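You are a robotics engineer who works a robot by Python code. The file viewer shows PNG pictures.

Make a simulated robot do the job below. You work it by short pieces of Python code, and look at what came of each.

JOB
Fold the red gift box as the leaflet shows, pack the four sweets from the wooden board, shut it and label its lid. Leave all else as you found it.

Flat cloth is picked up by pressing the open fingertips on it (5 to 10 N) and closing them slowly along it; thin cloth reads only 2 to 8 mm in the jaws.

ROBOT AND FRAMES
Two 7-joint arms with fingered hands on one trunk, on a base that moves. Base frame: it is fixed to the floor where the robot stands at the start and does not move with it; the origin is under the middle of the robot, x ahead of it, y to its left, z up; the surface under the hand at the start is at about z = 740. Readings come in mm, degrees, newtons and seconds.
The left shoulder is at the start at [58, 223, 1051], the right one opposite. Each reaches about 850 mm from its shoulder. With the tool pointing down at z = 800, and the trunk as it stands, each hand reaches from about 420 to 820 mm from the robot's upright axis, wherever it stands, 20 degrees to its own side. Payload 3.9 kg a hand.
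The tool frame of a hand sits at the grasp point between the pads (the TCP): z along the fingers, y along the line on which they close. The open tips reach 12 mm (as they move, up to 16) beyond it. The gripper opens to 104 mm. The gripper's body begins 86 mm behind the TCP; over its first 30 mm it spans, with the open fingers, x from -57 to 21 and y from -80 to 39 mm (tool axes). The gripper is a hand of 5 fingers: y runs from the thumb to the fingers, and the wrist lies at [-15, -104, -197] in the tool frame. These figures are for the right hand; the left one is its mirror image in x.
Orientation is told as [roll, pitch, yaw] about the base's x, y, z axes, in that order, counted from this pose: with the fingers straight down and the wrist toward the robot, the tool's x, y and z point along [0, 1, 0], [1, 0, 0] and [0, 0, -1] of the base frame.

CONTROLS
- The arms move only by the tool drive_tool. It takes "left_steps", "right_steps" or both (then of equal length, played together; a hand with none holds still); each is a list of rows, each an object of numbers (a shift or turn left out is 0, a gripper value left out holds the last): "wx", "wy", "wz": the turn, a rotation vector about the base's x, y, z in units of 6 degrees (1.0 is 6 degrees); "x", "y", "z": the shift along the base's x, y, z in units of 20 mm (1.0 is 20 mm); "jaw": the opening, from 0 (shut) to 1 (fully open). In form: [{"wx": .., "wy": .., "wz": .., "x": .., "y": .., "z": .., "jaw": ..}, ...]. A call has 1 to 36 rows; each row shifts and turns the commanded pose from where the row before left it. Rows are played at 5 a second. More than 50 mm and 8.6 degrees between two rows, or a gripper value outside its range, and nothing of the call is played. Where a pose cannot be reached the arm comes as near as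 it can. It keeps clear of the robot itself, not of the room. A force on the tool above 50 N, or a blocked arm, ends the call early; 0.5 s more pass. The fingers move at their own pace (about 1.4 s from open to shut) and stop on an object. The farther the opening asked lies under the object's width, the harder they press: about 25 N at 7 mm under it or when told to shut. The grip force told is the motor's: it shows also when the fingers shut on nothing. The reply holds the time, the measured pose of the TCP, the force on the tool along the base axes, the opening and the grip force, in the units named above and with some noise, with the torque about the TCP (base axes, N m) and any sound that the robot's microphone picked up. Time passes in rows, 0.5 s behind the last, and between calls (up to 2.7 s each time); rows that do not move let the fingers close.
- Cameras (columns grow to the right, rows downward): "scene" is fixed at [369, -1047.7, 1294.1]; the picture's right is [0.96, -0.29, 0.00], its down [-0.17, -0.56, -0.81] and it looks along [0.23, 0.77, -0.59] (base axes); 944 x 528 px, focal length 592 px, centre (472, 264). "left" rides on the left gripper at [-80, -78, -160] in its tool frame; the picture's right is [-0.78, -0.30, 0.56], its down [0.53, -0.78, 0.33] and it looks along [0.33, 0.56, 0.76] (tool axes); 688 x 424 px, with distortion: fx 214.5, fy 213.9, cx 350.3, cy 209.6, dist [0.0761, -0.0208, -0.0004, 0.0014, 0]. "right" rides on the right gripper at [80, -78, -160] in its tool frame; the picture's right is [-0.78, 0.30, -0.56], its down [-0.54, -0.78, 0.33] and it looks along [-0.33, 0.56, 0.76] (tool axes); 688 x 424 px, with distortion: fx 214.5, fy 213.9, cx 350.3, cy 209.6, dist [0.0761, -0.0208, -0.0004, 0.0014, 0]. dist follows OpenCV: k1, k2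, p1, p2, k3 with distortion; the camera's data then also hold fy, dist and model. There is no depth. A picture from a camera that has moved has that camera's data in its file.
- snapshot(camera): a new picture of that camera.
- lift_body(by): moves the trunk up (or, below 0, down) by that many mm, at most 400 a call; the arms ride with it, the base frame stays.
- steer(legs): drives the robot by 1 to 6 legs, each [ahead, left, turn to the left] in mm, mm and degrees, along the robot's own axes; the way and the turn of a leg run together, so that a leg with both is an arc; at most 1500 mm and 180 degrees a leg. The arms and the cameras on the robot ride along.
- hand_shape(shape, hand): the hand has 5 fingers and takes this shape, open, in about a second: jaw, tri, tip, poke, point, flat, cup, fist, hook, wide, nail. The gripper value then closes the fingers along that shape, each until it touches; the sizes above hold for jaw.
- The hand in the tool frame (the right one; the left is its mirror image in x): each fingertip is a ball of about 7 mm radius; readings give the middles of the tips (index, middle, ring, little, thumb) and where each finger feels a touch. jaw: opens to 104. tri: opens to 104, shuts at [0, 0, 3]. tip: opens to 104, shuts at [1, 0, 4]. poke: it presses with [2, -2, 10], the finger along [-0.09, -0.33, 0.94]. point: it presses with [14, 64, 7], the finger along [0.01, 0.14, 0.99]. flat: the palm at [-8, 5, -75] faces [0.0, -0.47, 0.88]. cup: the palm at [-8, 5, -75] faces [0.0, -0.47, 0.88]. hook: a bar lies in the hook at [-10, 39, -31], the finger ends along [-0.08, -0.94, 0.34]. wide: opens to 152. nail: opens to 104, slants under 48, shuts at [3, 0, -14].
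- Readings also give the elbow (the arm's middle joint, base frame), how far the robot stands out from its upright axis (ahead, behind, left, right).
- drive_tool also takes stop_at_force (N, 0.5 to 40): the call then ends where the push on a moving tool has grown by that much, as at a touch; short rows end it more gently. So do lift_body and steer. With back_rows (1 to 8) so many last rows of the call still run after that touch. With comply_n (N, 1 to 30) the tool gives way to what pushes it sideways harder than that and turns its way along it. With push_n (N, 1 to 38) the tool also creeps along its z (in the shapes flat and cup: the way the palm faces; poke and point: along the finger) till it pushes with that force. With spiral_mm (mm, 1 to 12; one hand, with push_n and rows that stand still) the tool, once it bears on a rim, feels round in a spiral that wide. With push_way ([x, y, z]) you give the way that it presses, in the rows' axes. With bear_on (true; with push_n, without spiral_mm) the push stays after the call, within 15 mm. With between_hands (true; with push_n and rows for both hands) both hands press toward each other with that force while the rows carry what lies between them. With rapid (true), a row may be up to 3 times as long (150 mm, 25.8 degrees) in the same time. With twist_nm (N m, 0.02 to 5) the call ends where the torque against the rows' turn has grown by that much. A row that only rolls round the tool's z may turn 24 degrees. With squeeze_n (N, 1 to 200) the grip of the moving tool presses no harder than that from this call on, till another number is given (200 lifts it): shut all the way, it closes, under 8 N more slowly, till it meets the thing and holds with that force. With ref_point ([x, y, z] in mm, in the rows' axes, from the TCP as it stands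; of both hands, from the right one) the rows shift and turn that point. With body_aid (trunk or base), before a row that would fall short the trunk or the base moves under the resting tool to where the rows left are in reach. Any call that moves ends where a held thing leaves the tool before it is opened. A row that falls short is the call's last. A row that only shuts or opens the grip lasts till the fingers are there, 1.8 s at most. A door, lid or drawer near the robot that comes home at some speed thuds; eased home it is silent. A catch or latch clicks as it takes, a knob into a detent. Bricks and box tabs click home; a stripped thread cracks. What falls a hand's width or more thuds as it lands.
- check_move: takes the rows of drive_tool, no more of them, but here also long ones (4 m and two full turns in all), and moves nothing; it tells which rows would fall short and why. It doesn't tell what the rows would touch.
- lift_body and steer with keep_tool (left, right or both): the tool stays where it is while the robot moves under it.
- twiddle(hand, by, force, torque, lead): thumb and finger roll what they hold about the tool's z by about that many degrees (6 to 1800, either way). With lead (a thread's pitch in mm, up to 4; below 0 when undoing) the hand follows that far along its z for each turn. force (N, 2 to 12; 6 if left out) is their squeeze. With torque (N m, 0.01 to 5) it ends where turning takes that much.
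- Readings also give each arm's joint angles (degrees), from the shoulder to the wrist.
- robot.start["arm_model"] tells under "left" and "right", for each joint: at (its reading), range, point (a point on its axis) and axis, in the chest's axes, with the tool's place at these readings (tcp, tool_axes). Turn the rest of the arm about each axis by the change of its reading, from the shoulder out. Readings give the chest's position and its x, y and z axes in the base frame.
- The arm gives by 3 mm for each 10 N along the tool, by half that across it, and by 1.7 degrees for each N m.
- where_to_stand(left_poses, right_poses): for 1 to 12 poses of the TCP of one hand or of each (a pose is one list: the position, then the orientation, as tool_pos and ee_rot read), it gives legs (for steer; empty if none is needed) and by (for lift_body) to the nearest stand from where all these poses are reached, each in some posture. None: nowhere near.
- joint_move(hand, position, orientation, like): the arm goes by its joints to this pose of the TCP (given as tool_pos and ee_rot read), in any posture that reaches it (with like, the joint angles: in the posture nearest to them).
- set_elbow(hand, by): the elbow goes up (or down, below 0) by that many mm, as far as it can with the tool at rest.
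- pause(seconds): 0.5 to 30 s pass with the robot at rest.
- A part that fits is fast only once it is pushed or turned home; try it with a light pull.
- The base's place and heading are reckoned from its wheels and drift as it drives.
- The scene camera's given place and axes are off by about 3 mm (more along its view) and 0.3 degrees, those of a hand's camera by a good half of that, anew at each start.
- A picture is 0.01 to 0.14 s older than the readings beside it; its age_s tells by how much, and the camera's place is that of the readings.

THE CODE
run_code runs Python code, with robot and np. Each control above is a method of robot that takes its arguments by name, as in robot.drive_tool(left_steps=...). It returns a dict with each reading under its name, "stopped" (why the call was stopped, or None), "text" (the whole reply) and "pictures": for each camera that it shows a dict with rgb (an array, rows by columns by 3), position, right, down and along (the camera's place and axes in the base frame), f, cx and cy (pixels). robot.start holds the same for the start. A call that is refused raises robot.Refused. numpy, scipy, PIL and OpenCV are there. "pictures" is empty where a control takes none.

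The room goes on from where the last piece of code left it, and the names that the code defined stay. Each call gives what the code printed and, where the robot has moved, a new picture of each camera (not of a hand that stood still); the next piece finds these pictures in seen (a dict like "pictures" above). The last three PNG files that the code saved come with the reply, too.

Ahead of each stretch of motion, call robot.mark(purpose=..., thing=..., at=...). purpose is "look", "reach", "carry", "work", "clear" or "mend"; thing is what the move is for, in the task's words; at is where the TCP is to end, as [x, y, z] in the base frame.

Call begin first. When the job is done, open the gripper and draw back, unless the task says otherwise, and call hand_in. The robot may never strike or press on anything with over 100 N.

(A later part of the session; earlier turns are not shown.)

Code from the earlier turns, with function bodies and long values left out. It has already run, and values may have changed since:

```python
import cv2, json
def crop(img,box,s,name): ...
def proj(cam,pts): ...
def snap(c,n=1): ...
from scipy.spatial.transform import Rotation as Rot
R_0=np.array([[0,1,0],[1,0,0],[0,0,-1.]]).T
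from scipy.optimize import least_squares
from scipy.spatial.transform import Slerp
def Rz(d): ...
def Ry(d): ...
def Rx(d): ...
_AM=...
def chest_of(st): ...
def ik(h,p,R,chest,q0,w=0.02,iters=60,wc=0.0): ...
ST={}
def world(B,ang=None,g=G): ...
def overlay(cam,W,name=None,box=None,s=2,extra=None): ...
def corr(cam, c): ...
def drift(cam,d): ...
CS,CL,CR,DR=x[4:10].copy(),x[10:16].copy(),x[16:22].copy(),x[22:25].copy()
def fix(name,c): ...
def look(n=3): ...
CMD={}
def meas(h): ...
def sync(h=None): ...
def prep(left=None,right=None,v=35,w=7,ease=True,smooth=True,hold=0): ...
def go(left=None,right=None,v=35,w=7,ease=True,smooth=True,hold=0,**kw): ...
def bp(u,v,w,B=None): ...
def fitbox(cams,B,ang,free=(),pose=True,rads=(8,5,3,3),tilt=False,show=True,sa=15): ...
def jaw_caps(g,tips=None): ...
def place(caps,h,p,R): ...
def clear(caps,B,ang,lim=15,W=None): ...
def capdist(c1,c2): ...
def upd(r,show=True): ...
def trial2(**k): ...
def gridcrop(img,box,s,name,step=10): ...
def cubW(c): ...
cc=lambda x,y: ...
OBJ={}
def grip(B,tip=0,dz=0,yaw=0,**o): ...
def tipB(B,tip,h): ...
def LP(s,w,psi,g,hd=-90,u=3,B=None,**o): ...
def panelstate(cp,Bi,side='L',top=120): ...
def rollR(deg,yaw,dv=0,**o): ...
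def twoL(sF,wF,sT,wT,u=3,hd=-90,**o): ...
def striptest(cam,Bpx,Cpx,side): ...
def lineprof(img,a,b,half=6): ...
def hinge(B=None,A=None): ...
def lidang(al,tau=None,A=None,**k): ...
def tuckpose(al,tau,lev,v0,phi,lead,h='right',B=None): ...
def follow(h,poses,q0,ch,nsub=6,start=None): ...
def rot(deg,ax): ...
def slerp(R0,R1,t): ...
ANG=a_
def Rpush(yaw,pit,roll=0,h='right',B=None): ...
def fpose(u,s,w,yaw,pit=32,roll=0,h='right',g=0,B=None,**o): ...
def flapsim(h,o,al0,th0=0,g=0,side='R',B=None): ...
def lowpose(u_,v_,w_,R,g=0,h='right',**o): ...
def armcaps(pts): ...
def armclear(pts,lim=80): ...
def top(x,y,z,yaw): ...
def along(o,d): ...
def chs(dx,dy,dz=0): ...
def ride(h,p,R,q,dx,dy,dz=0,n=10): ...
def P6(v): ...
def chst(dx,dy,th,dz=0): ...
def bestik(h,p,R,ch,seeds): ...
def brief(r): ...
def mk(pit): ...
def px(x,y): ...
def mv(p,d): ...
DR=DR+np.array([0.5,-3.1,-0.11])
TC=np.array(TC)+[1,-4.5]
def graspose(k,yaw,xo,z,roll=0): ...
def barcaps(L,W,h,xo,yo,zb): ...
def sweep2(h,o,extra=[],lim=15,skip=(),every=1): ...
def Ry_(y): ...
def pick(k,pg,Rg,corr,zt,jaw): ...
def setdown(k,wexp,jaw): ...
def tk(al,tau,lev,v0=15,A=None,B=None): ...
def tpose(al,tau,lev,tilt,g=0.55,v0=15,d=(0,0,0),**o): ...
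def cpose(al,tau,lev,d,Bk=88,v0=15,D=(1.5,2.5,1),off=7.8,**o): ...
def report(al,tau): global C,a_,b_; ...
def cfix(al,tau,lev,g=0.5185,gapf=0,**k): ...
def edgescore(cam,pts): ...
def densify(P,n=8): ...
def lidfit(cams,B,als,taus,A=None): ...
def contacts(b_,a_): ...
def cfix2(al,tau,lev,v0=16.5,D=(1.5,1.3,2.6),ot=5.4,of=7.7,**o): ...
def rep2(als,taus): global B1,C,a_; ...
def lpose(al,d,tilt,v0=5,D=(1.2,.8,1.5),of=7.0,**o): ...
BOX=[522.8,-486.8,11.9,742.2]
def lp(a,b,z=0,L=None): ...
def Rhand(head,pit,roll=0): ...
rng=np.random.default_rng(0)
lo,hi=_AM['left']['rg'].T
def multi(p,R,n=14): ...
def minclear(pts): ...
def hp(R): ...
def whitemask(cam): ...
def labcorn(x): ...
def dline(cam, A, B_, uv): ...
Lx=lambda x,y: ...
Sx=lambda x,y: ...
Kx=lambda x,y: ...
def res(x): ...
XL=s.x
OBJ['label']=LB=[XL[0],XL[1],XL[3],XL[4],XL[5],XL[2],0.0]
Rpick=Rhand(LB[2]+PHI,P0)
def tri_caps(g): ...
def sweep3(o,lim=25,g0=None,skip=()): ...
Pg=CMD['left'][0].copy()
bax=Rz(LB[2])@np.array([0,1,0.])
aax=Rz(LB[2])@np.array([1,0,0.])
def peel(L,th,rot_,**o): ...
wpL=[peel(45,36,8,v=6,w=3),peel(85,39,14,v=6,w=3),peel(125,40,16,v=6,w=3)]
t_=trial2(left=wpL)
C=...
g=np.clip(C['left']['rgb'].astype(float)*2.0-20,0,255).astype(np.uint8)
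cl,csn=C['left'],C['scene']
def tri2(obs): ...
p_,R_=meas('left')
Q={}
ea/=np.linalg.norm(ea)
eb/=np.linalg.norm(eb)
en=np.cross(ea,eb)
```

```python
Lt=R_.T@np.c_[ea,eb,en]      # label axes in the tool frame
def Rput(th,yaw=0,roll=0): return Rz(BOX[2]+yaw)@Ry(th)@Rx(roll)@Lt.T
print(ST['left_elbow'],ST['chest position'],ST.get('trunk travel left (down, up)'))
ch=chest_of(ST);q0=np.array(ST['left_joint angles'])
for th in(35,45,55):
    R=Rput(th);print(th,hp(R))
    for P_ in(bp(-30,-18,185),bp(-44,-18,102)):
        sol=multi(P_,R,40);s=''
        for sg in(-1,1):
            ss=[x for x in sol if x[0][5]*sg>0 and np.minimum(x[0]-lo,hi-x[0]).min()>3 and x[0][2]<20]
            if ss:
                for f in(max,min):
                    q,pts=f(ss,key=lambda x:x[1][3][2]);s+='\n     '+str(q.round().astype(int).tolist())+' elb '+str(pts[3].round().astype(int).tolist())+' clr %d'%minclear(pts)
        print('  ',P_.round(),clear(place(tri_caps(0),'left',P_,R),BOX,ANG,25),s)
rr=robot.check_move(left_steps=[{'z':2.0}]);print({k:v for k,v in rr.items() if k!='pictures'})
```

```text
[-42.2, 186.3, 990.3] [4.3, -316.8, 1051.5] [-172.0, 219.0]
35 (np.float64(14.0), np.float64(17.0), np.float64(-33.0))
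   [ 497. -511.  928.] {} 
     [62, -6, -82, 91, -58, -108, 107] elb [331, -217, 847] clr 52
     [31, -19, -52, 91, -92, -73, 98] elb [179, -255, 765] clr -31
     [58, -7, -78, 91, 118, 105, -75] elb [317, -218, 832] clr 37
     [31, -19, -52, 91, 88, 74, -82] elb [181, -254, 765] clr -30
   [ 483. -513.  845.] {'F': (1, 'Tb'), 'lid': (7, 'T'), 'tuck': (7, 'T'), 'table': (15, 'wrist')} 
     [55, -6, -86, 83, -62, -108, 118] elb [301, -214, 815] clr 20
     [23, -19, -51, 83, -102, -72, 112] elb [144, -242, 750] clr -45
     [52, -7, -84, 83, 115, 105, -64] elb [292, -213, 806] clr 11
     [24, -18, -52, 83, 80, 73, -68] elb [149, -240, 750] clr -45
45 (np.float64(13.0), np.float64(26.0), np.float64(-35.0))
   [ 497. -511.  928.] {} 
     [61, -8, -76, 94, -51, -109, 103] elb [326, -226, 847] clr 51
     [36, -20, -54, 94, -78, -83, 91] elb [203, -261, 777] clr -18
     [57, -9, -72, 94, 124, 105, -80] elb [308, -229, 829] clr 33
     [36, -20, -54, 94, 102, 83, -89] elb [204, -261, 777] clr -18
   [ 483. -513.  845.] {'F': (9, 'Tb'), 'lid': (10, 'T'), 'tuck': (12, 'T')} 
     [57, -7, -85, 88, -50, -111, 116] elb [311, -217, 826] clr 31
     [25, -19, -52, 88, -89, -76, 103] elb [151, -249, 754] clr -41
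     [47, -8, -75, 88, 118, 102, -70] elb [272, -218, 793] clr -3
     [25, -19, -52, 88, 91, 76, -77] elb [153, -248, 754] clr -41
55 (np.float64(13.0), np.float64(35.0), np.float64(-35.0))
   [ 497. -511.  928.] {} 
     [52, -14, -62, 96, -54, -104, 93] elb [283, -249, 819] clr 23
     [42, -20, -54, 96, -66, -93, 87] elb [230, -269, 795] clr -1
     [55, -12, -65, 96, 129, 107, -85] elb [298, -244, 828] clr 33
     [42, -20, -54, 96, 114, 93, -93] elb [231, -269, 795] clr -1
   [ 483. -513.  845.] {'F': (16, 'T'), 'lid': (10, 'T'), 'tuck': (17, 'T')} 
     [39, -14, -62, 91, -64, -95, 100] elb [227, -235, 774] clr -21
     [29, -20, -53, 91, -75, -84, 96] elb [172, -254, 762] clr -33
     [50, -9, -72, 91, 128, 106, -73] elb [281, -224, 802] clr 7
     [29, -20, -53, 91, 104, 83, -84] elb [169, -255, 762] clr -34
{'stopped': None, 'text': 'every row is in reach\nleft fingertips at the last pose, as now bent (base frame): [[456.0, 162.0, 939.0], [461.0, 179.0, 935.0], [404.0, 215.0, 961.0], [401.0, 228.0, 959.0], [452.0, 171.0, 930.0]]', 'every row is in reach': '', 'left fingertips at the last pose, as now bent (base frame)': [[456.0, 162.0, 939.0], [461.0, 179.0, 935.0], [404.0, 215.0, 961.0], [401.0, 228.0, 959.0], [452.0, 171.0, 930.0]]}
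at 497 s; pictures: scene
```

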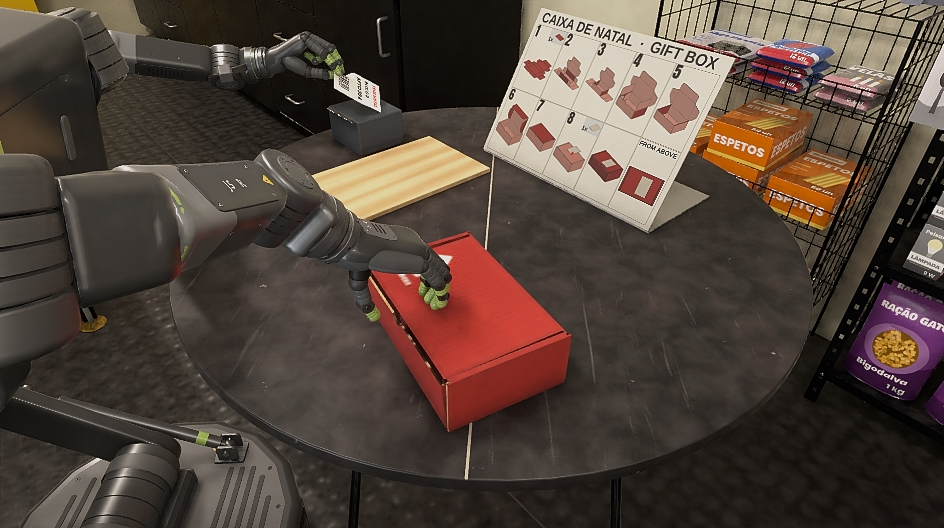

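```python
print(DR,ST['robot x, y, heading'])
b0=np.array(ST['robot x, y, heading'])
def chest_at(x,y,h,dz=0):
    c=chest_of(ST);Rr=Rz(h-b0[2]);i=0 if np.ndim(c[0])==1 else 1;p=Rr@(c[i]-np.array([b0[0],b0[1],0]))+np.array([x,y,dz]);R=Rr@c[1-i]
    return (p,R) if i==0 else (R,p)
def multi2(h,p,R,ch,n=20):
    lo,hi=_AM[h]['rg'].T;out=[]
    for i in range(n):
        q,ep,er,pts=ik(h,p,R,ch,rng.uniform(lo+10,hi-10),iters=80)
        if ep+er<1.5 and np.minimum(q-lo,hi-q).min()>3.5: out.append((q,pts))
    return out
for st in[(-18,-520,0,80),(-18,-600,0,80),(-18,-560,12,80),(-18,-620,12,80),(-18,-620,12,0),(-60,-620,0,80)]:
    ch2=chest_at(*st);print(st)
    sol=multi2('left',bp(-44,-18,102),Rput(42),ch2,30)
    ss=[x for x in sol if x[0][2]<20 and x[0][5]>0]
    ss.sort(key=lambda x:x[1][3][2])
    for q,pts in ss[::max(1,len(ss)//3)]+ss[-1:]: print('     ',q.round().astype(int).tolist(),'elb',pts[3].round().astype(int).tolist(),'clr',minclear(pts))
```

```text
[1.04144111 5.41404454 0.14945666] [-18.5, -315.2, -13.2]
(-18, -520, 0, 80)
      [-5, -17, -27, 103, 65, 30, -56] elb [-19, -399, 821] clr 48
      [-5, -17, -27, 103, 65, 30, -56] elb [-20, -400, 821] clr 48
      [53, 17, -97, 103, 125, 102, -50] elb [258, -216, 889] clr 50
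      [53, 17, -97, 103, 125, 102, -50] elb [258, -216, 889] clr 50
(-18, -600, 0, 80)
      [-6, -9, -20, 112, 78, 24, -61] elb [-30, -431, 810] clr 47
      [31, 29, -71, 112, 112, 80, -55] elb [155, -231, 850] clr 50
      [53, 31, -97, 112, 124, 99, -45] elb [240, -221, 909] clr 50
      [53, 31, -97, 112, 124, 99, -45] elb [240, -221, 909] clr 50
(-18, -560, 12, 80)
      [-4, -19, -29, 100, 63, 20, -54] elb [-36, -450, 823] clr 48
      [-4, -19, -28, 100, 62, 19, -53] elb [-36, -451, 824] clr 49
      [45, 14, -87, 100, 118, 83, -53] elb [164, -229, 861] clr 50
      [57, 13, -100, 100, 127, 93, -47] elb [210, -223, 899] clr 50
(-18, -620, 12, 80)
      [8, 4, -40, 106, 95, 37, -65] elb [-5, -374, 796] clr 41
      [-2, -11, -25, 106, 81, 18, -63] elb [-37, -463, 807] clr 47
      [-2, -11, -25, 106, 80, 17, -63] elb [-38, -466, 808] clr 47
      [66, 21, -110, 106, 133, 96, -38] elb [223, -234, 944] clr 50
      [66, 21, -110, 106, 133, 97, -38] elb [224, -234, 945] clr 50
(-18, -620, 12, 0)
      [33, 19, -64, 117, 121, 68, -72] elb [105, -267, 758] clr -23
      [64, 25, -96, 118, 134, 93, -53] elb [211, -217, 864] clr 50
      [64, 25, -96, 118, 134, 93, -53] elb [211, -217, 864] clr 50
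(-60, -620, 0, 80)
      [16, 19, -43, 107, 105, 55, -60] elb [47, -301, 812] clr 40
      [-1, -16, -10, 107, 75, 13, -60] elb [-41, -488, 814] clr 48
      [-2, -18, -8, 107, 71, 11, -57] elb [-42, -498, 817] clr 48
      [56, 33, -95, 107, 128, 92, -42] elb [204, -230, 924] clr 50
      [56, 33, -95, 107, 128, 93, -41] elb [206, -230, 926] clr 50
at 497 s; pictures: none, as the robot has not moved
```

```python
robot.mark(purpose='carry',thing='label',at=[453.,170.,975.])
r=upd(robot.lift_body(by=80));sync('left');sync('right')
print(ST['chest position'],ST['chest axes'],ST['left_elbow'],ST['right_elbow'])
C=look(5)
gridcrop(C['scene']['rgb'],(290,0,410,130),8,'c2.png',step=10)
crop(C['scene']['rgb'],(340,200,600,450),4,'c3.png')
g=np.clip(C['left']['rgb'].astype(float)*1.5-10,0,255).astype(np.uint8)
gridcrop(g,(310,200,450,320),8,'c1.png',step=10)
```

```text
t 498.5 stopped: None
  left [452.2, 170.5, 974.3] [-19.8, -58.3, 2.2] F [0.2, 0.0, 0.2] M [0.01, 0.03, 0.03] gap 0.0 8.4 q [91, 121, -118, 104, 59, 40, 32]
  right [449.2, -483.9, 904.2] [0.1, -5.1, 11.6] F [-0.1, 0.6, 0.6] M [0.02, 0.01, 0.02] gap 54.3 0.0 q [78, 38, -79, 115, 46, -69, 54]
  > left_touch: [[-7.4, -0.6, 1.8], [5.4, 0.9, 5.2], -, -, [-1.2, 0.3, 2.9]]
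[-25.3, -309.8, 1138.9] [[0.9712, -0.2275, -0.0704], [0.228, 0.9737, -0.0016], [0.0689, -0.0145, 0.9975]] [-16.7, 214.7, 1135.6] [171.6, -779.4, 1063.3]
at 498 s; pictures: scene, right, left, c2.png, c3.png, c1.png
```

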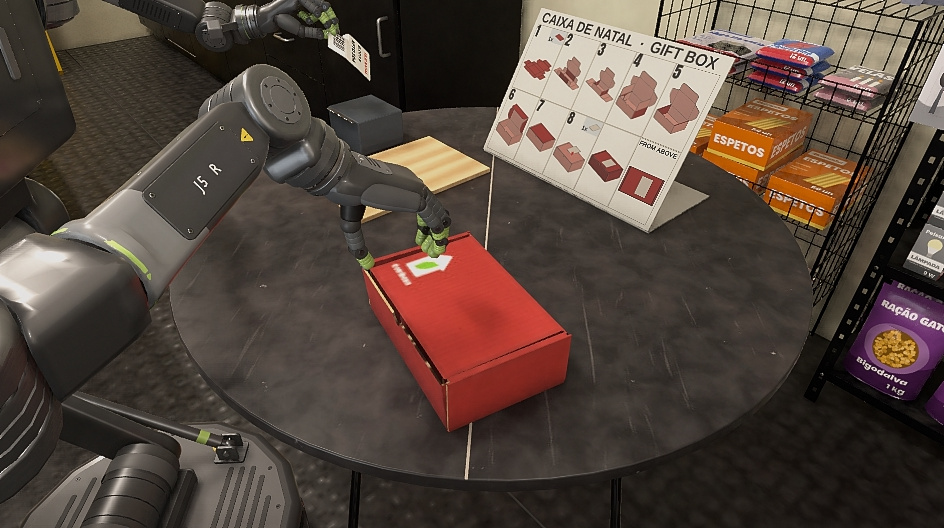

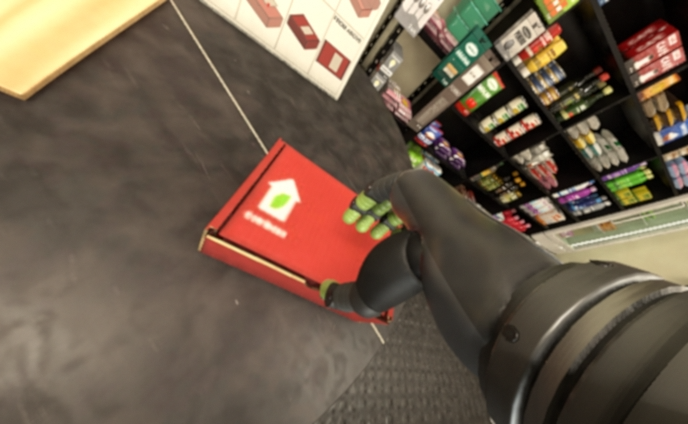

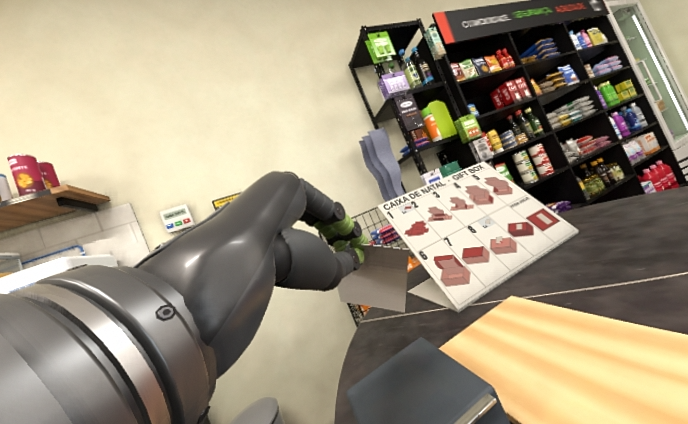

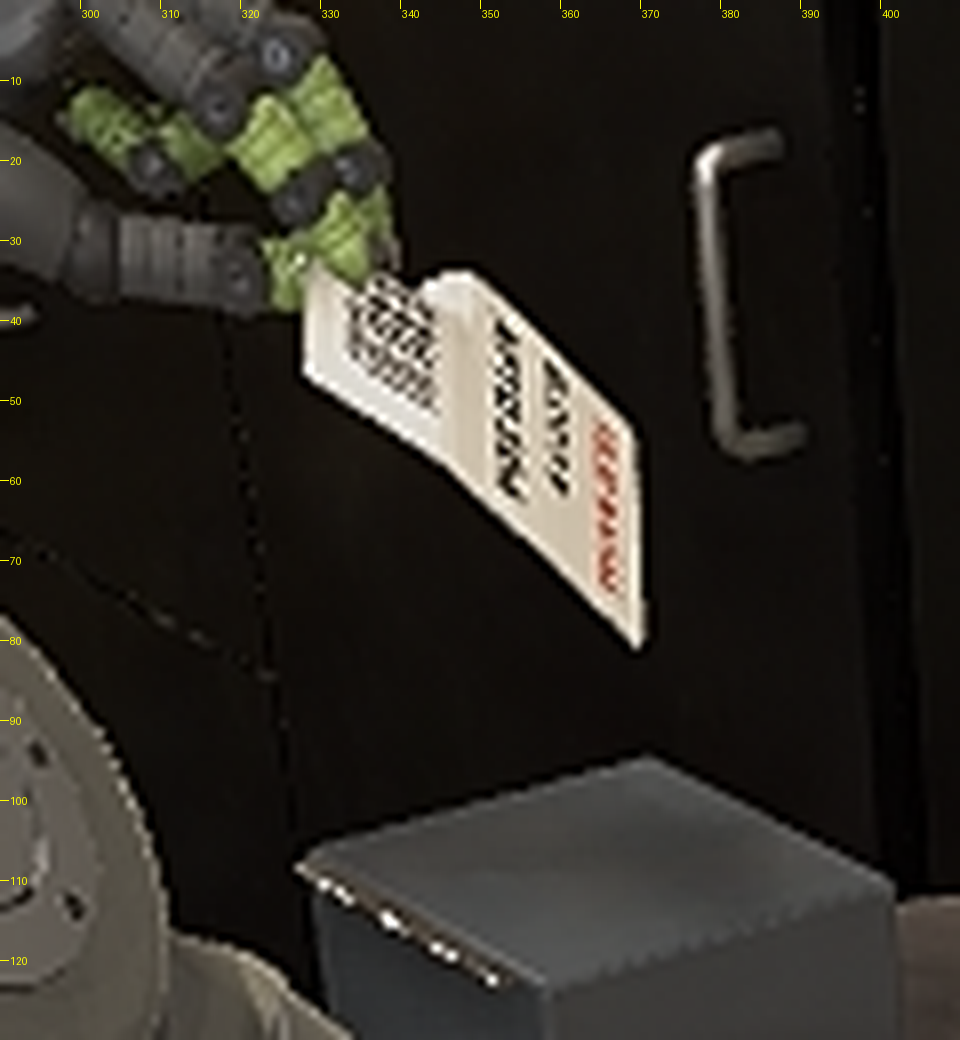

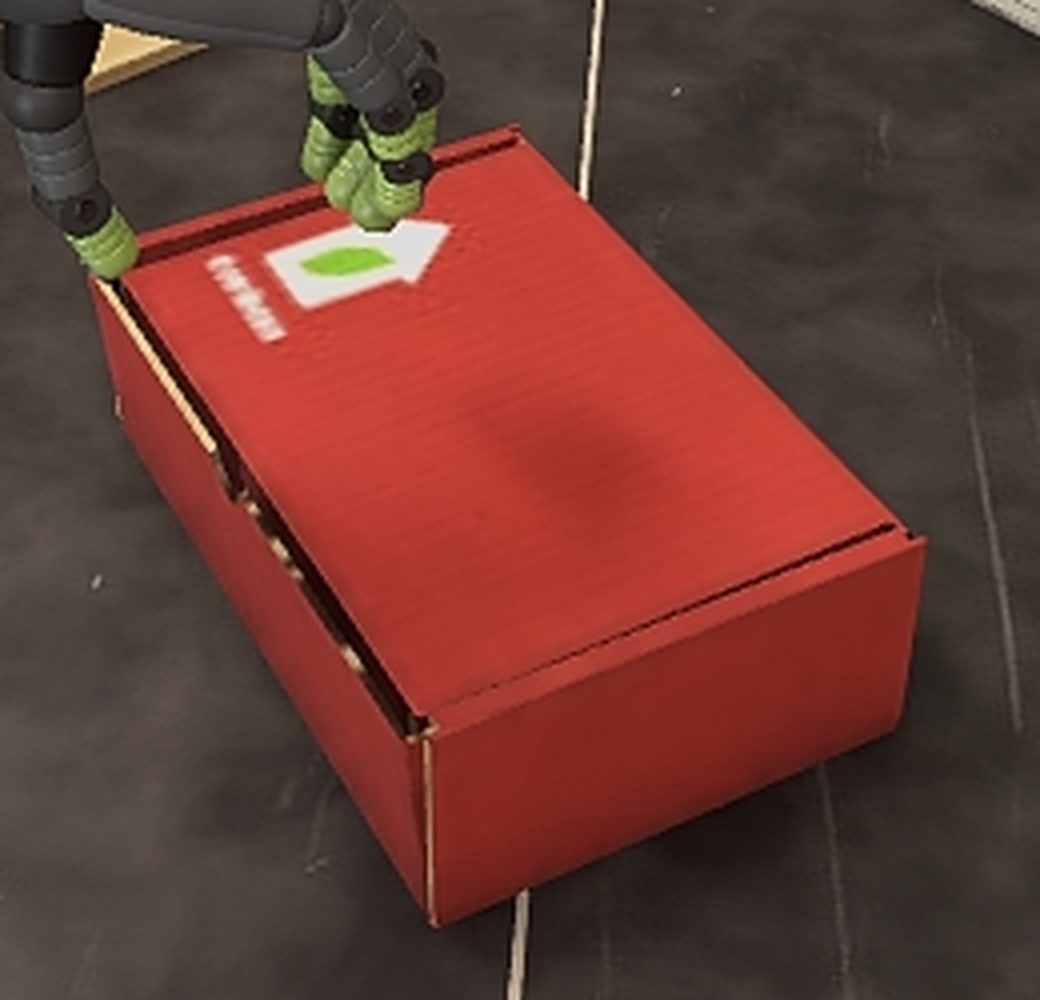

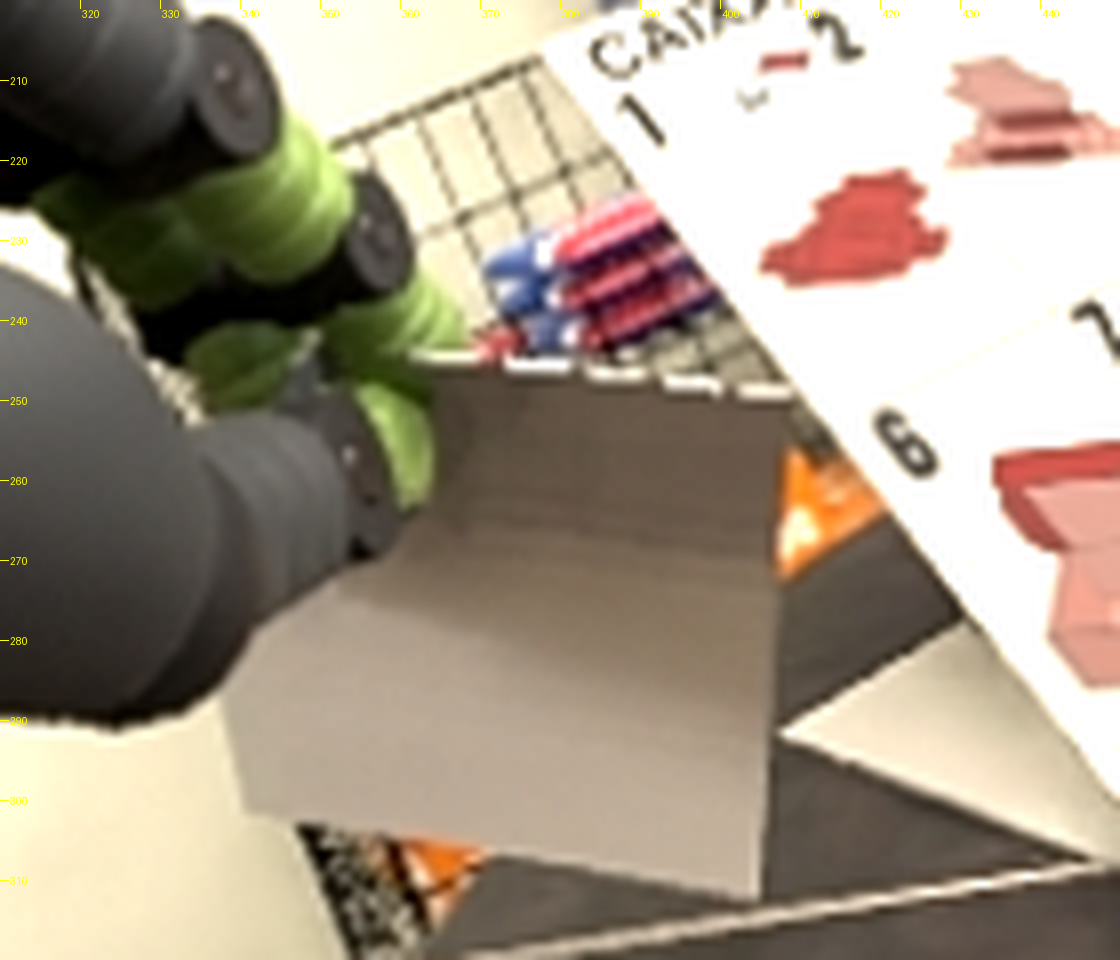

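```python
cl,csn=C['left'],C['scene'];p_,R_=meas('left');Q={}
for n,a,b in(('nr',(327.8,47),(409,249)),('fr',(370,81.5),(405,312.5)),('fl',(369.3,52.5),(340.7,301.2))):
    x,e=tri2([(csn,a),(cl,b)]);Q[n]=x;print(n,x.round(1),round(e,1),'tool',(R_.T@(x-p_)).round(1))
print(np.linalg.norm(Q['nr']-Q['fr']),np.linalg.norm(Q['fl']-Q['fr']))
eb=Q['fl']-Q['fr'];eb/=np.linalg.norm(eb);ea=Q['fr']-Q['nr'];print('square',np.degrees(np.arccos(ea@eb/np.linalg.norm(ea))));ea-=eb*(eb@ea);ea/=np.linalg.norm(ea);en=np.cross(ea,eb)
print('labframe axes',(Rz(LB[2]).T@np.c_[ea,eb,en]).T.round(2));Lt=R_.T@np.c_[ea,eb,en];print('tool axes',Lt.T.round(2))
print('pinch in label',(np.c_[ea,eb,en].T@(p_+R_@np.array([0,0,3.5])-Q['nr'])).round(1))
QT={k:R_.T@(x-p_) for k,x in Q.items()}
for th in(35,45,55): print(th,hp(Rput(th)))
b0=np.array(ST['robot x, y, heading']);print(b0)
for st in[(-18,-600,12,0),(-18,-560,12,0),(-18,-620,5,0)]:
    ch2=chest_at(*st);print(st)
    for P_,R in((bp(-44,-18,102),Rput(42)),(bp(-20,-18,190),Rput(45))):
        sol=multi2('left',P_,R,ch2,24)
        ss=[x for x in sol if x[0][2]<20 and x[0][5]>0];ss.sort(key=lambda x:x[1][3][2])
        for q,pts in ss[:1]+ss[len(ss)//2:len(ss)//2+1]+ss[-1:]: print('     ',q.round().astype(int).tolist(),'elb',pts[3].round().astype(int).tolist(),'clr',minclear(pts))
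```

```text
nr [438.7 127.5 959.3] 0.9 tool [-41.6 -20.7   9.7]
fr [514.  154.3 878.1] 0.6 tool [ 17.3 -49.7 102.8]
fl [525.9 222.1 912.1] 2.2 tool [ 78.7 -13.2  74.8]
113.9105594679303 76.79493811529383
square 90.313128496529
labframe axes [[ 0.7  -0.05 -0.71]
 [ 0.5   0.74  0.44]
 [ 0.51 -0.67  0.55]]
tool axes [[ 0.52 -0.25  0.82]
 [ 0.8   0.48 -0.36]
 [-0.3   0.84  0.45]]
pinch in label [11.4 45.4  2.4]
35 (np.float64(17.0), np.float64(6.0), np.float64(-33.0))
45 (np.float64(17.0), np.float64(15.0), np.float64(-35.0))
55 (np.float64(16.0), np.float64(24.0), np.float64(-37.0))
[ -18.5 -315.2  -13.2]
(-18, -600, 12, 0)
      [5, -3, -37, 88, 61, 40, -32] elb [-8, -395, 810] clr 8
      [11, 4, -47, 88, 73, 49, -37] elb [15, -354, 812] clr 8
      [34, 15, -80, 88, 102, 77, -39] elb [113, -271, 860] clr 8
      [1, -19, -23, 102, 71, 17, -59] elb [-7, -484, 829] clr 90
      [65, 17, -103, 102, 133, 95, -40] elb [218, -236, 977] clr 107
      [67, 17, -106, 102, 135, 97, -39] elb [225, -238, 987] clr 107
(-18, -560, 12, 0)
      [17, 3, -57, 84, 80, 58, -41] elb [47, -316, 819] clr 8
      [-2, -18, -26, 84, 31, 33, -17] elb [-25, -443, 828] clr 8
      [39, 10, -88, 84, 106, 83, -39] elb [140, -258, 868] clr 8
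      [6, -15, -34, 98, 78, 30, -62] elb [10, -418, 823] clr 81
      [30, 7, -64, 98, 106, 65, -60] elb [109, -279, 846] clr 53
      [65, 10, -104, 98, 135, 98, -41] elb [234, -232, 975] clr 107
(-18, -620, 5, 0)
      [-5, -11, -17, 95, 36, 29, -16] elb [-30, -462, 817] clr 8
      [-7, -19, -9, 95, 11, 25, 3] elb [-35, -506, 830] clr 8
      [54, 23, -107, 95, 121, 100, -31] elb [214, -259, 932] clr 8
      [16, 13, -43, 108, 102, 52, -64] elb [66, -325, 823] clr 56
      [18, 16, -47, 108, 104, 56, -63] elb [79, -309, 830] clr 52
      [54, 29, -91, 108, 125, 91, -46] elb [208, -232, 945] clr 107
at 498 s; pictures: none, as the robot has not moved
```

```python
pl=Rz(25)@(meas('left')[0]-np.r_[b0[:2],0])+np.array([-18,-600,0])
robot.mark(purpose='carry',thing='label',at=[float(x) for x in pl])
r=upd(robot.steer(legs=[[3.5,-287,25]]));sync('left');sync('right')
print(ST['robot x, y, heading'],ST['chest position'],ST['left_elbow'],ST['right_elbow'])
C=look(5)
ANG.update(lidang(-0.8,92))
bs,_=fitbox([C['scene']],BOX,ANG,[],rads=(5,3,2))
br,_=fitbox([C['right']],BOX,ANG,[],rads=(10,6,4,3))
overlay(C['right'],world(br,ANG),'c1.png');overlay(C['scene'],world(bs,ANG),'c2.png')
```

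```text
t 500.6 stopped: None
  left [200.3, 49.7, 973.9] [-20.3, -58.2, 27.9] F [0.5, 0.4, -0.7] M [-0.02, -0.01, -0.01] gap 0.0 8.6 q [91, 121, -118, 104, 59, 40, 32]
  right [477.9, -543.8, 904.5] [0.0, -5.2, 37.0] F [0.9, 0.4, 0.6] M [-0.01, 0.01, 0.0] gap 54.3 0.0 q [78, 38, -79, 115, 46, -69, 54]
  > left_touch: [[-5.8, -1.2, 2.1], [6.4, 1.1, 4.9], -, -, [-1.1, -1.1, 2.5]]
[-11.9, -595.9, 12.1] [-25.8, -591.7, 1137.9] [-245.1, -118.0, 1133.4] [353.5, -932.7, 1063.2]
fit [ 522.9 -486.8   11.9  742.2    0.     0. ] {} n [134] res 0.04
fit [ 520.4 -477.6   12.2  742.2    0.     0. ] {} n [226] res 0.29
c1.png box (151, 98, 414, 360) scale 4.198
c2.png box (335, 206, 596, 458) scale 4.365
at 501 s; pictures: scene, right, left, c1.png, c2.png
```

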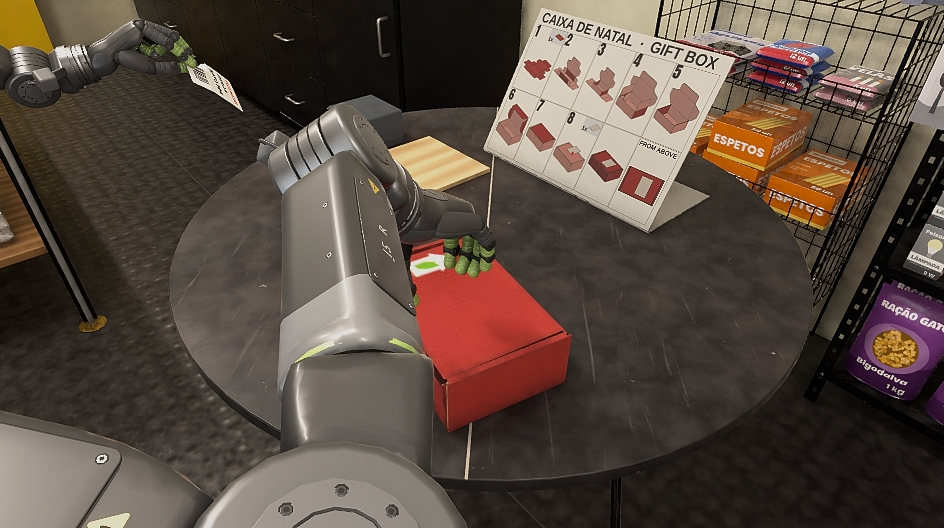

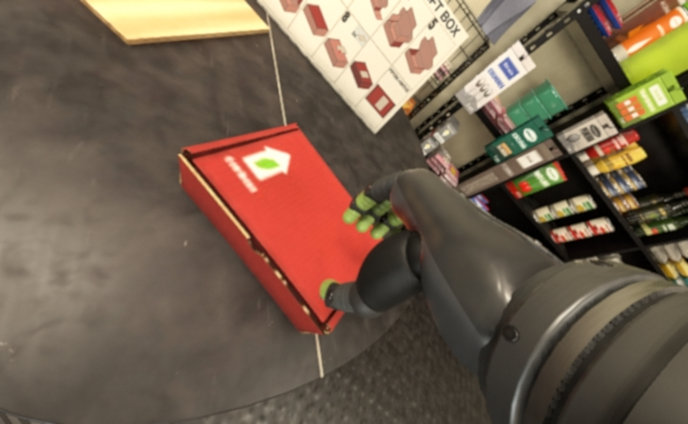

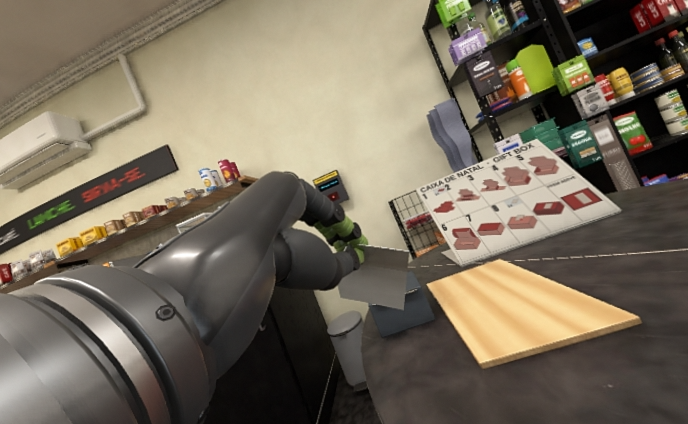

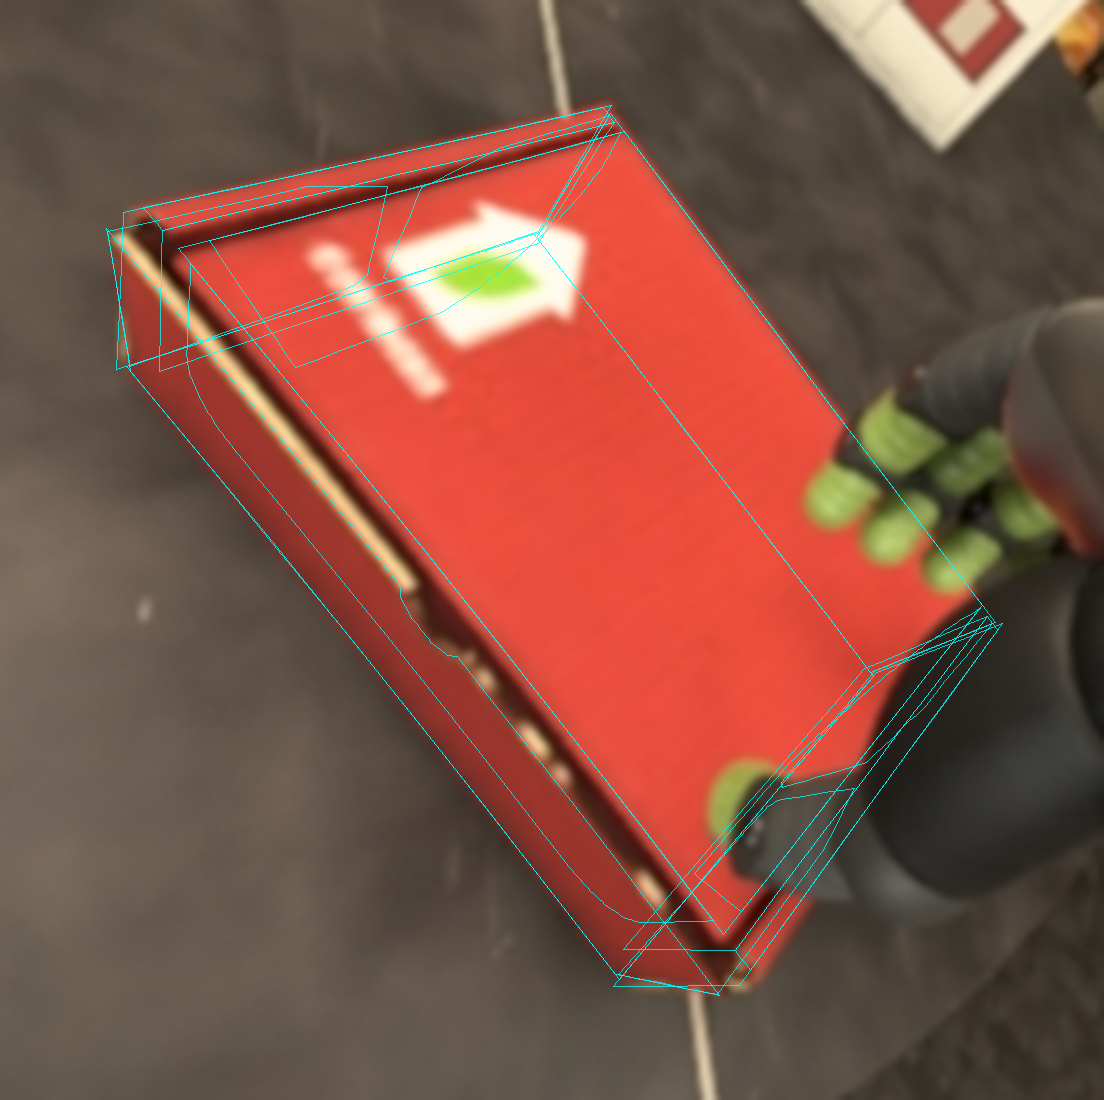

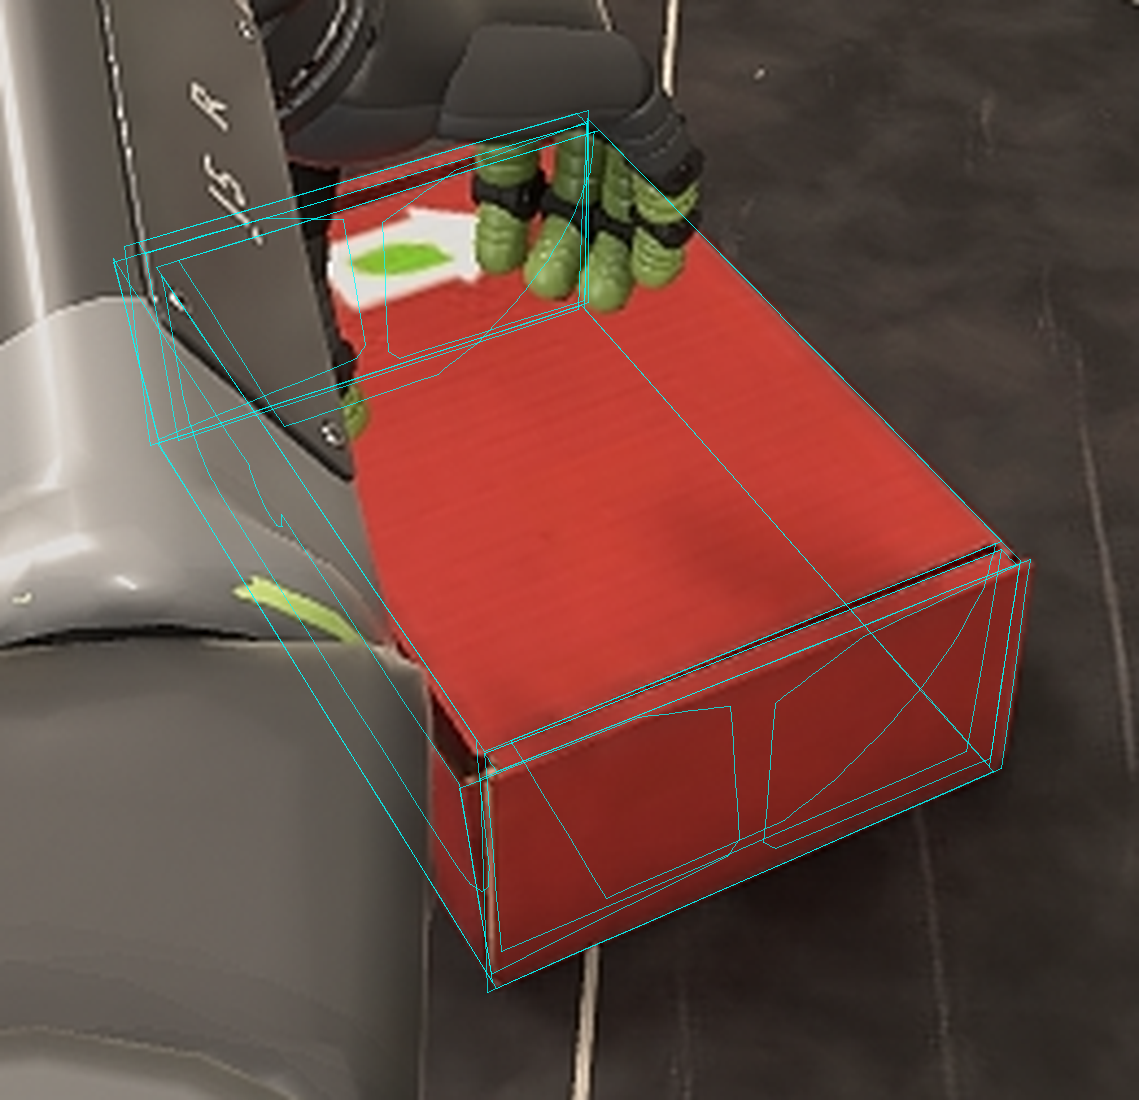

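```python
csn=fix('scene',snap('scene',12));cl=fix('left',snap('left',8))
p_,R_=meas('left');pr,Rr=meas('right')
tpr=[pr+Rr@np.array(t) for t in ST['right_fingertips']];tpl=[p_+R_@np.array(t) for t in ST['left_fingertips']]
Ql=[p_+R_@QT[k] for k in('nr','fr','fl')]
overlay(csn,{'l':np.array(Ql)},'c1.png',box=(160,30,260,125),s=10,extra=tpl)
overlay(csn,{'l':np.array(Ql)},'c2.png',box=(400,220,510,315),s=10,extra=tpr)
overlay(cl,{'l':np.array(Ql),'b':cubW(OBJ['board'])['t'],**cubW(OBJ['disp'])},'c3.png',box=(320,220,660,400),s=4)
print([proj(csn,t).round(1).tolist() for t in tpr],[proj(csn,t).round(1).tolist() for t in Ql])
```

```text
c1.png box (160, 30, 260, 125) scale 10
c2.png box (400, 220, 510, 315) scale 10
c3.png box (320, 220, 660, 400) scale 4
[[447.8, 259.9], [459.8, 265.5], [472.9, 267.8], [484.5, 262.4], [411.9, 296.4]] [[190.1, 81.1], [238.8, 112.6], [225.0, 82.9]]
at 501 s; pictures: c1.png, c2.png, c3.png
```

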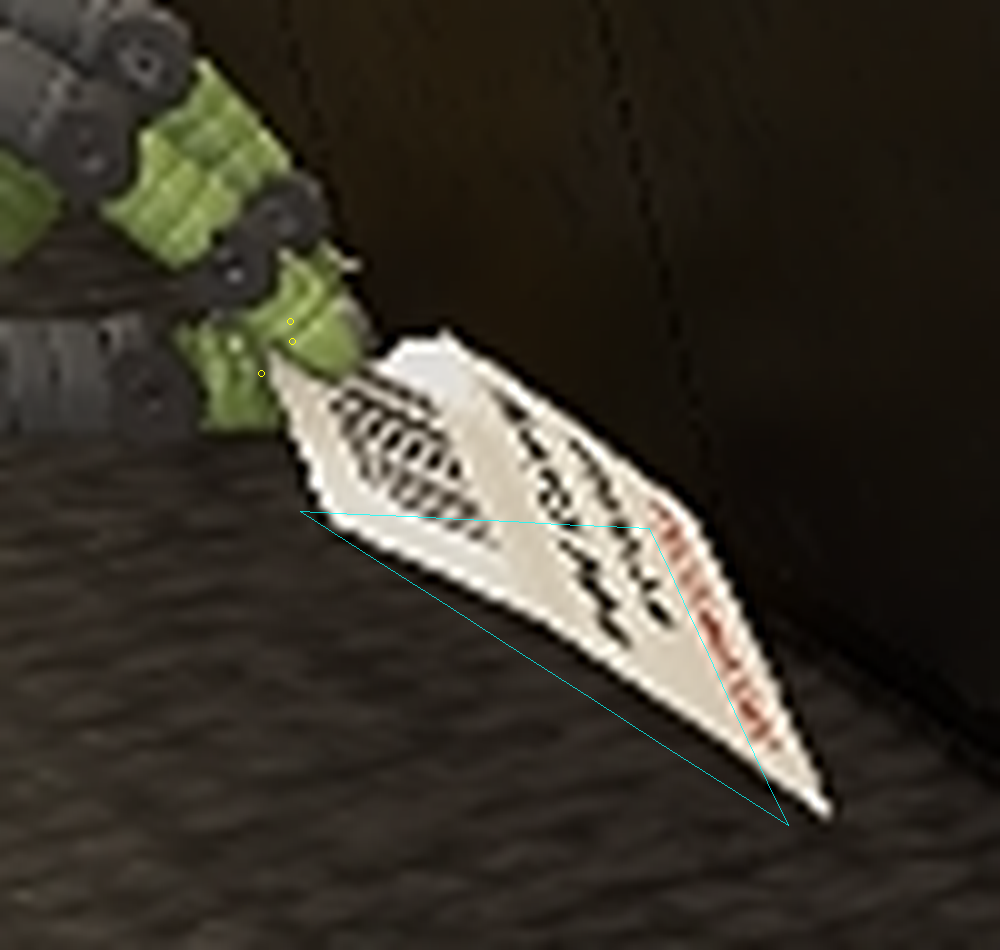

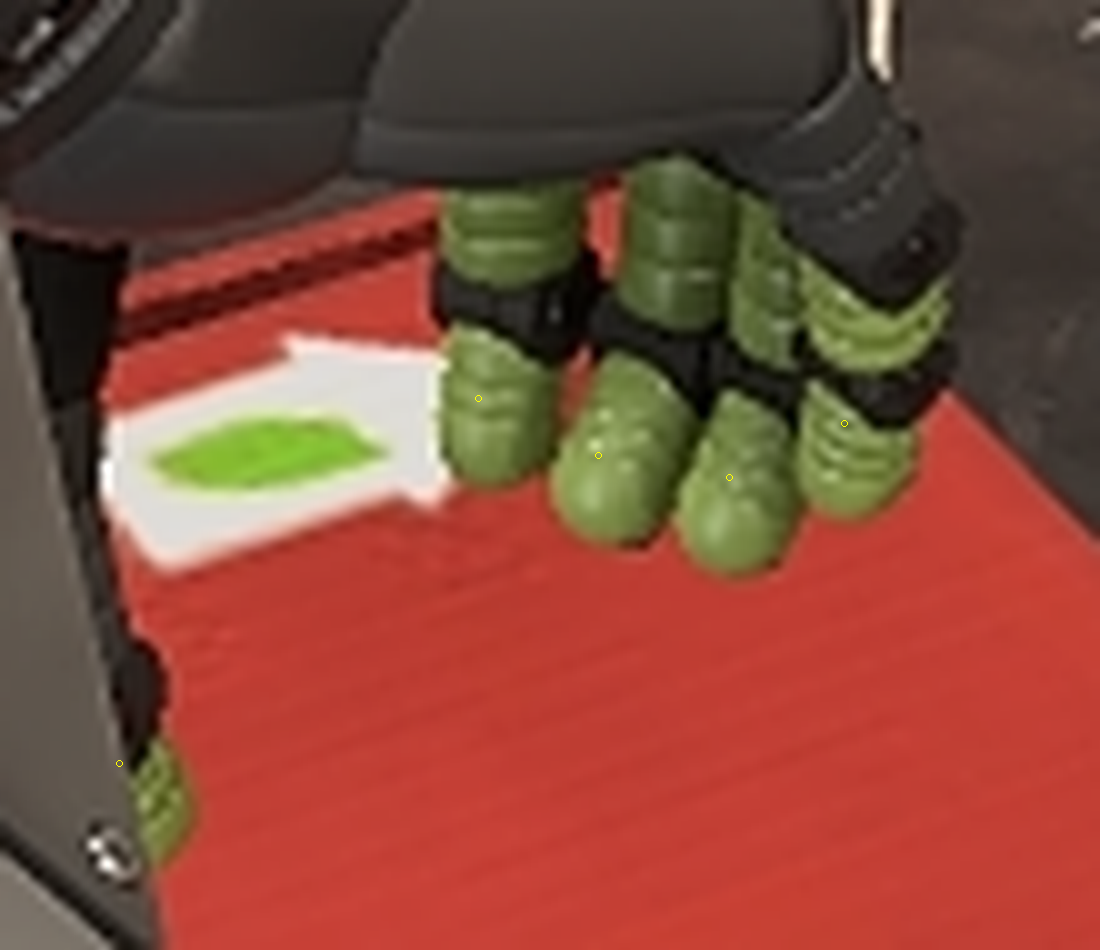

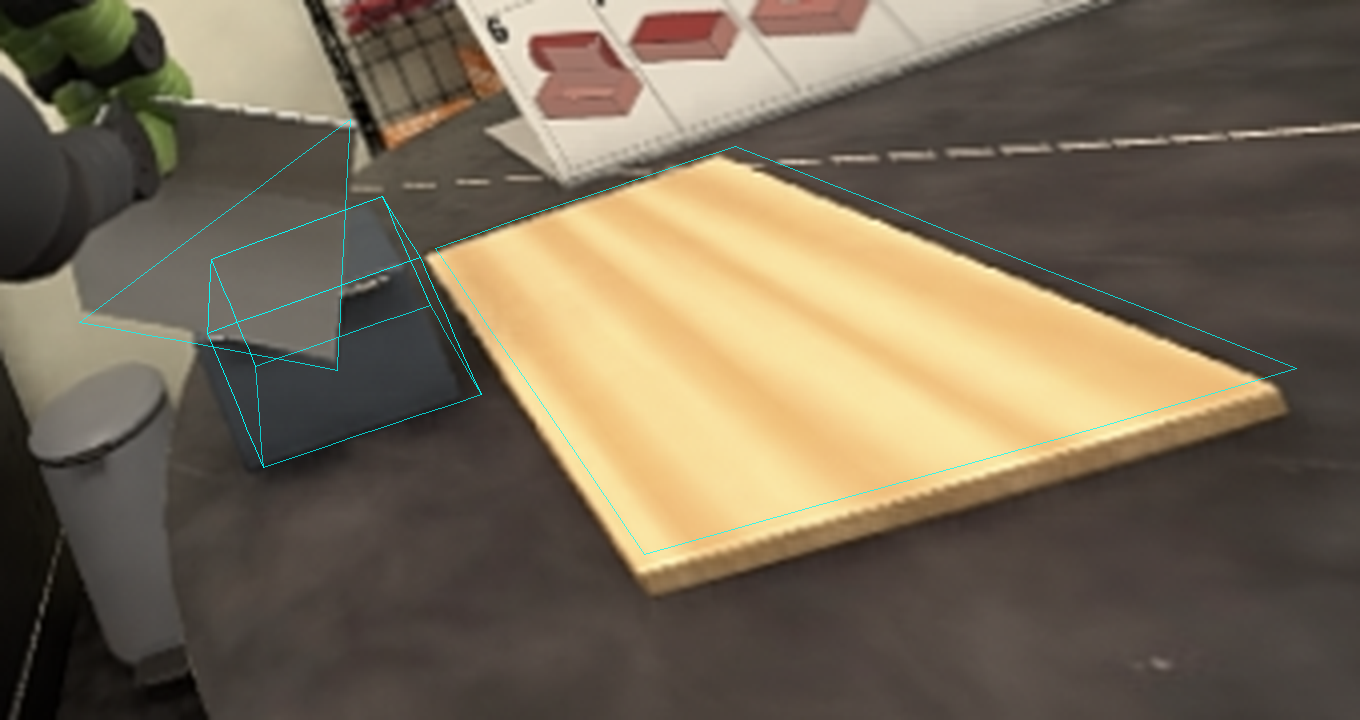

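```python
cpt=np.array([-17,-513,0.])
def dmap(P,d): return (Rz(d[2])@(np.array(P)-cpt).T).T+cpt+np.array([d[0],d[1],0])
raw=corr(snap('scene',1),CS)
obs=[(tpr[0],(449.7,263.7)),(tpr[1],(461.2,269.0)),(tpr[2],(473.5,271.8)),(tpr[3],(485.3,266.8)),(Ql[0],(192.8,82.3))]
bc=cubW(OBJ['board'])['t'];uvb=proj(cl,bc);seenb=np.array([(648,572),(1277,386),(720,155),(426,257)])/4+[320,220]
order=[int(np.argmin(np.linalg.norm(uvb-s_,axis=1))) for s_ in seenb]
def res(d):
    c=drift(raw,DR+d);return np.concatenate([proj(c,P_)-np.array(uv) for P_,uv in obs]+[0.7*(proj(cl,dmap(bc[order],d))-seenb).ravel()])
s=least_squares(res,np.zeros(3));dd=s.x;print(dd.round(2),s.fun.round(1))
print(dmap([522.9,-486.8,0],dd).round(1),11.9+dd[2])
```

```text
[ 0.29 -0.3   0.72] [-0.9 -0.6 -0.4 -0.1  0.4 -0.5  0.2 -0.8  1.2 -1.  -2.9 -0.6  0.4 -1.3 -0.  -0.4 -0.7 -0.3]
[ 522.8 -480.3    0. ] 12.619730712365183
at 501 s; pictures: none, as the robot has not moved
```

```python
DR=DR+dd
for k in OBJ:
    c=list(OBJ[k]);P_=dmap([c[0],c[1],0],dd);c[0],c[1],c[2]=P_[0],P_[1],c[2]+dd[2];OBJ[k]=c
TC=dmap([*TC,0],dd)[:2];OBJ.pop('label',None)
BOX=[522.0,-479.5,12.4,742.2]
Hm=cv2.getPerspectiveTransform(np.float32([(680,487),(960,607),(857,810),(585,683)]),np.float32([(81,124),(81,-124),(-81,-124),(-81,124)]))
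lc=cv2.perspectiveTransform(np.float32([[(784,565),(868,603),(797,747),(716,708)]]),Hm)[0];print(lc.round(1),lc.mean(0))
TH=52
def lput(u,v,w,th=TH,yaw=0,roll=0,**o):
    R=Rput(th,yaw,roll);return (bp(u,v,w)-R@np.array([0,0,3.5]),R,o)
def rpress(u,v,w,head=88,tilt=0,roll=0,**o):
    "w: height of the lowest fingertip surface"
    R=Rz(BOX[2]+head)@Ry(-tilt)@R_0@Ry(roll);return (bp(u,v,w)-R@np.array([0,0,11.0]),R,o)
p0,R0_=CMD['left'];Ph,Rh,_=lput(-6,-14.6,190)
sl=Slerp([0,1],Rot.from_matrix([R0_,Rh]))
wpL=[(np.array([325,-150,1000.]),sl(.35).as_matrix(),dict(v=36)),(np.array([445,-360,990.]),sl(.8).as_matrix(),dict(v=38)),(Ph,Rh,dict(v=24))]
wpR=[rpress(25,-125,165,head=65,v_=0) if False else (*rpress(20,-135,160,head=62)[:2],dict(v=18,w=6,jaw=.4)),(*rpress(42,-135,135,head=85)[:2],dict(v=10,w=5))]
print(trial2(left=wpL,right=wpR))
ch=chest_of(ST)
for h,wp in(('left',wpL),('right',wpR)):
    for q,wv,pts in follow(h,[(w_[0],w_[1]) for w_ in wp],np.array(ST[h+'_joint angles']),ch): print(h,q.round().astype(int),round(wv,1),pts[3].round(),armclear(pts))
o=prep(left=wpL,right=wpR)
for i in range(0,len(o['left'][1]),2):
    print(i,capdist(place(tri_caps(0),'left',o['left'][1][i],o['left'][2][i].as_matrix()),place(jaw_caps(.5),'right',o['right'][1][i],o['right'][2][i].as_matrix())))
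```

```text
[[ 58.8  17.2]
 [ 57.8 -57.6]
 [-57.9 -58.4]
 [-56.8  15.2]] [  0.467    -20.925999]
21 rows: every row is in reach
left [  91  101 -120  136  122   49  -32] 0.0 [-149.  -56. 1125.] {}
left [ 68  48 -96 131 142  86 -51] 0.1 [ 119.  -94. 1030.] {}
left [ 49  19 -80 105 130  80 -57] 0.1 [ 167. -233.  912.] {}
right [ 82  40 -75  81  95 -61 -26] 0.0 [ 354. -935. 1087.] {}
right [ 80  29 -70  57 105 -75 -62] 0.0 [ 371. -876. 1072.] {}
0 (531, 'cam', 'cam')
2 (501, 'cam', 'cam')
4 (462, 'cam', 'cam')
6 (424, 'cam', 'cam')
8 (385, 'cam', 'cam')
10 (336, 'I', 'Ip')
12 (275, 'I', 'Ip')
14 (210, 'I', 'Ip')
16 (162, 'I', 'Ip')
18 (117, 'I', 'Ip')
20 (75, 'I', 'Ip')
at 501 s; pictures: scene
```

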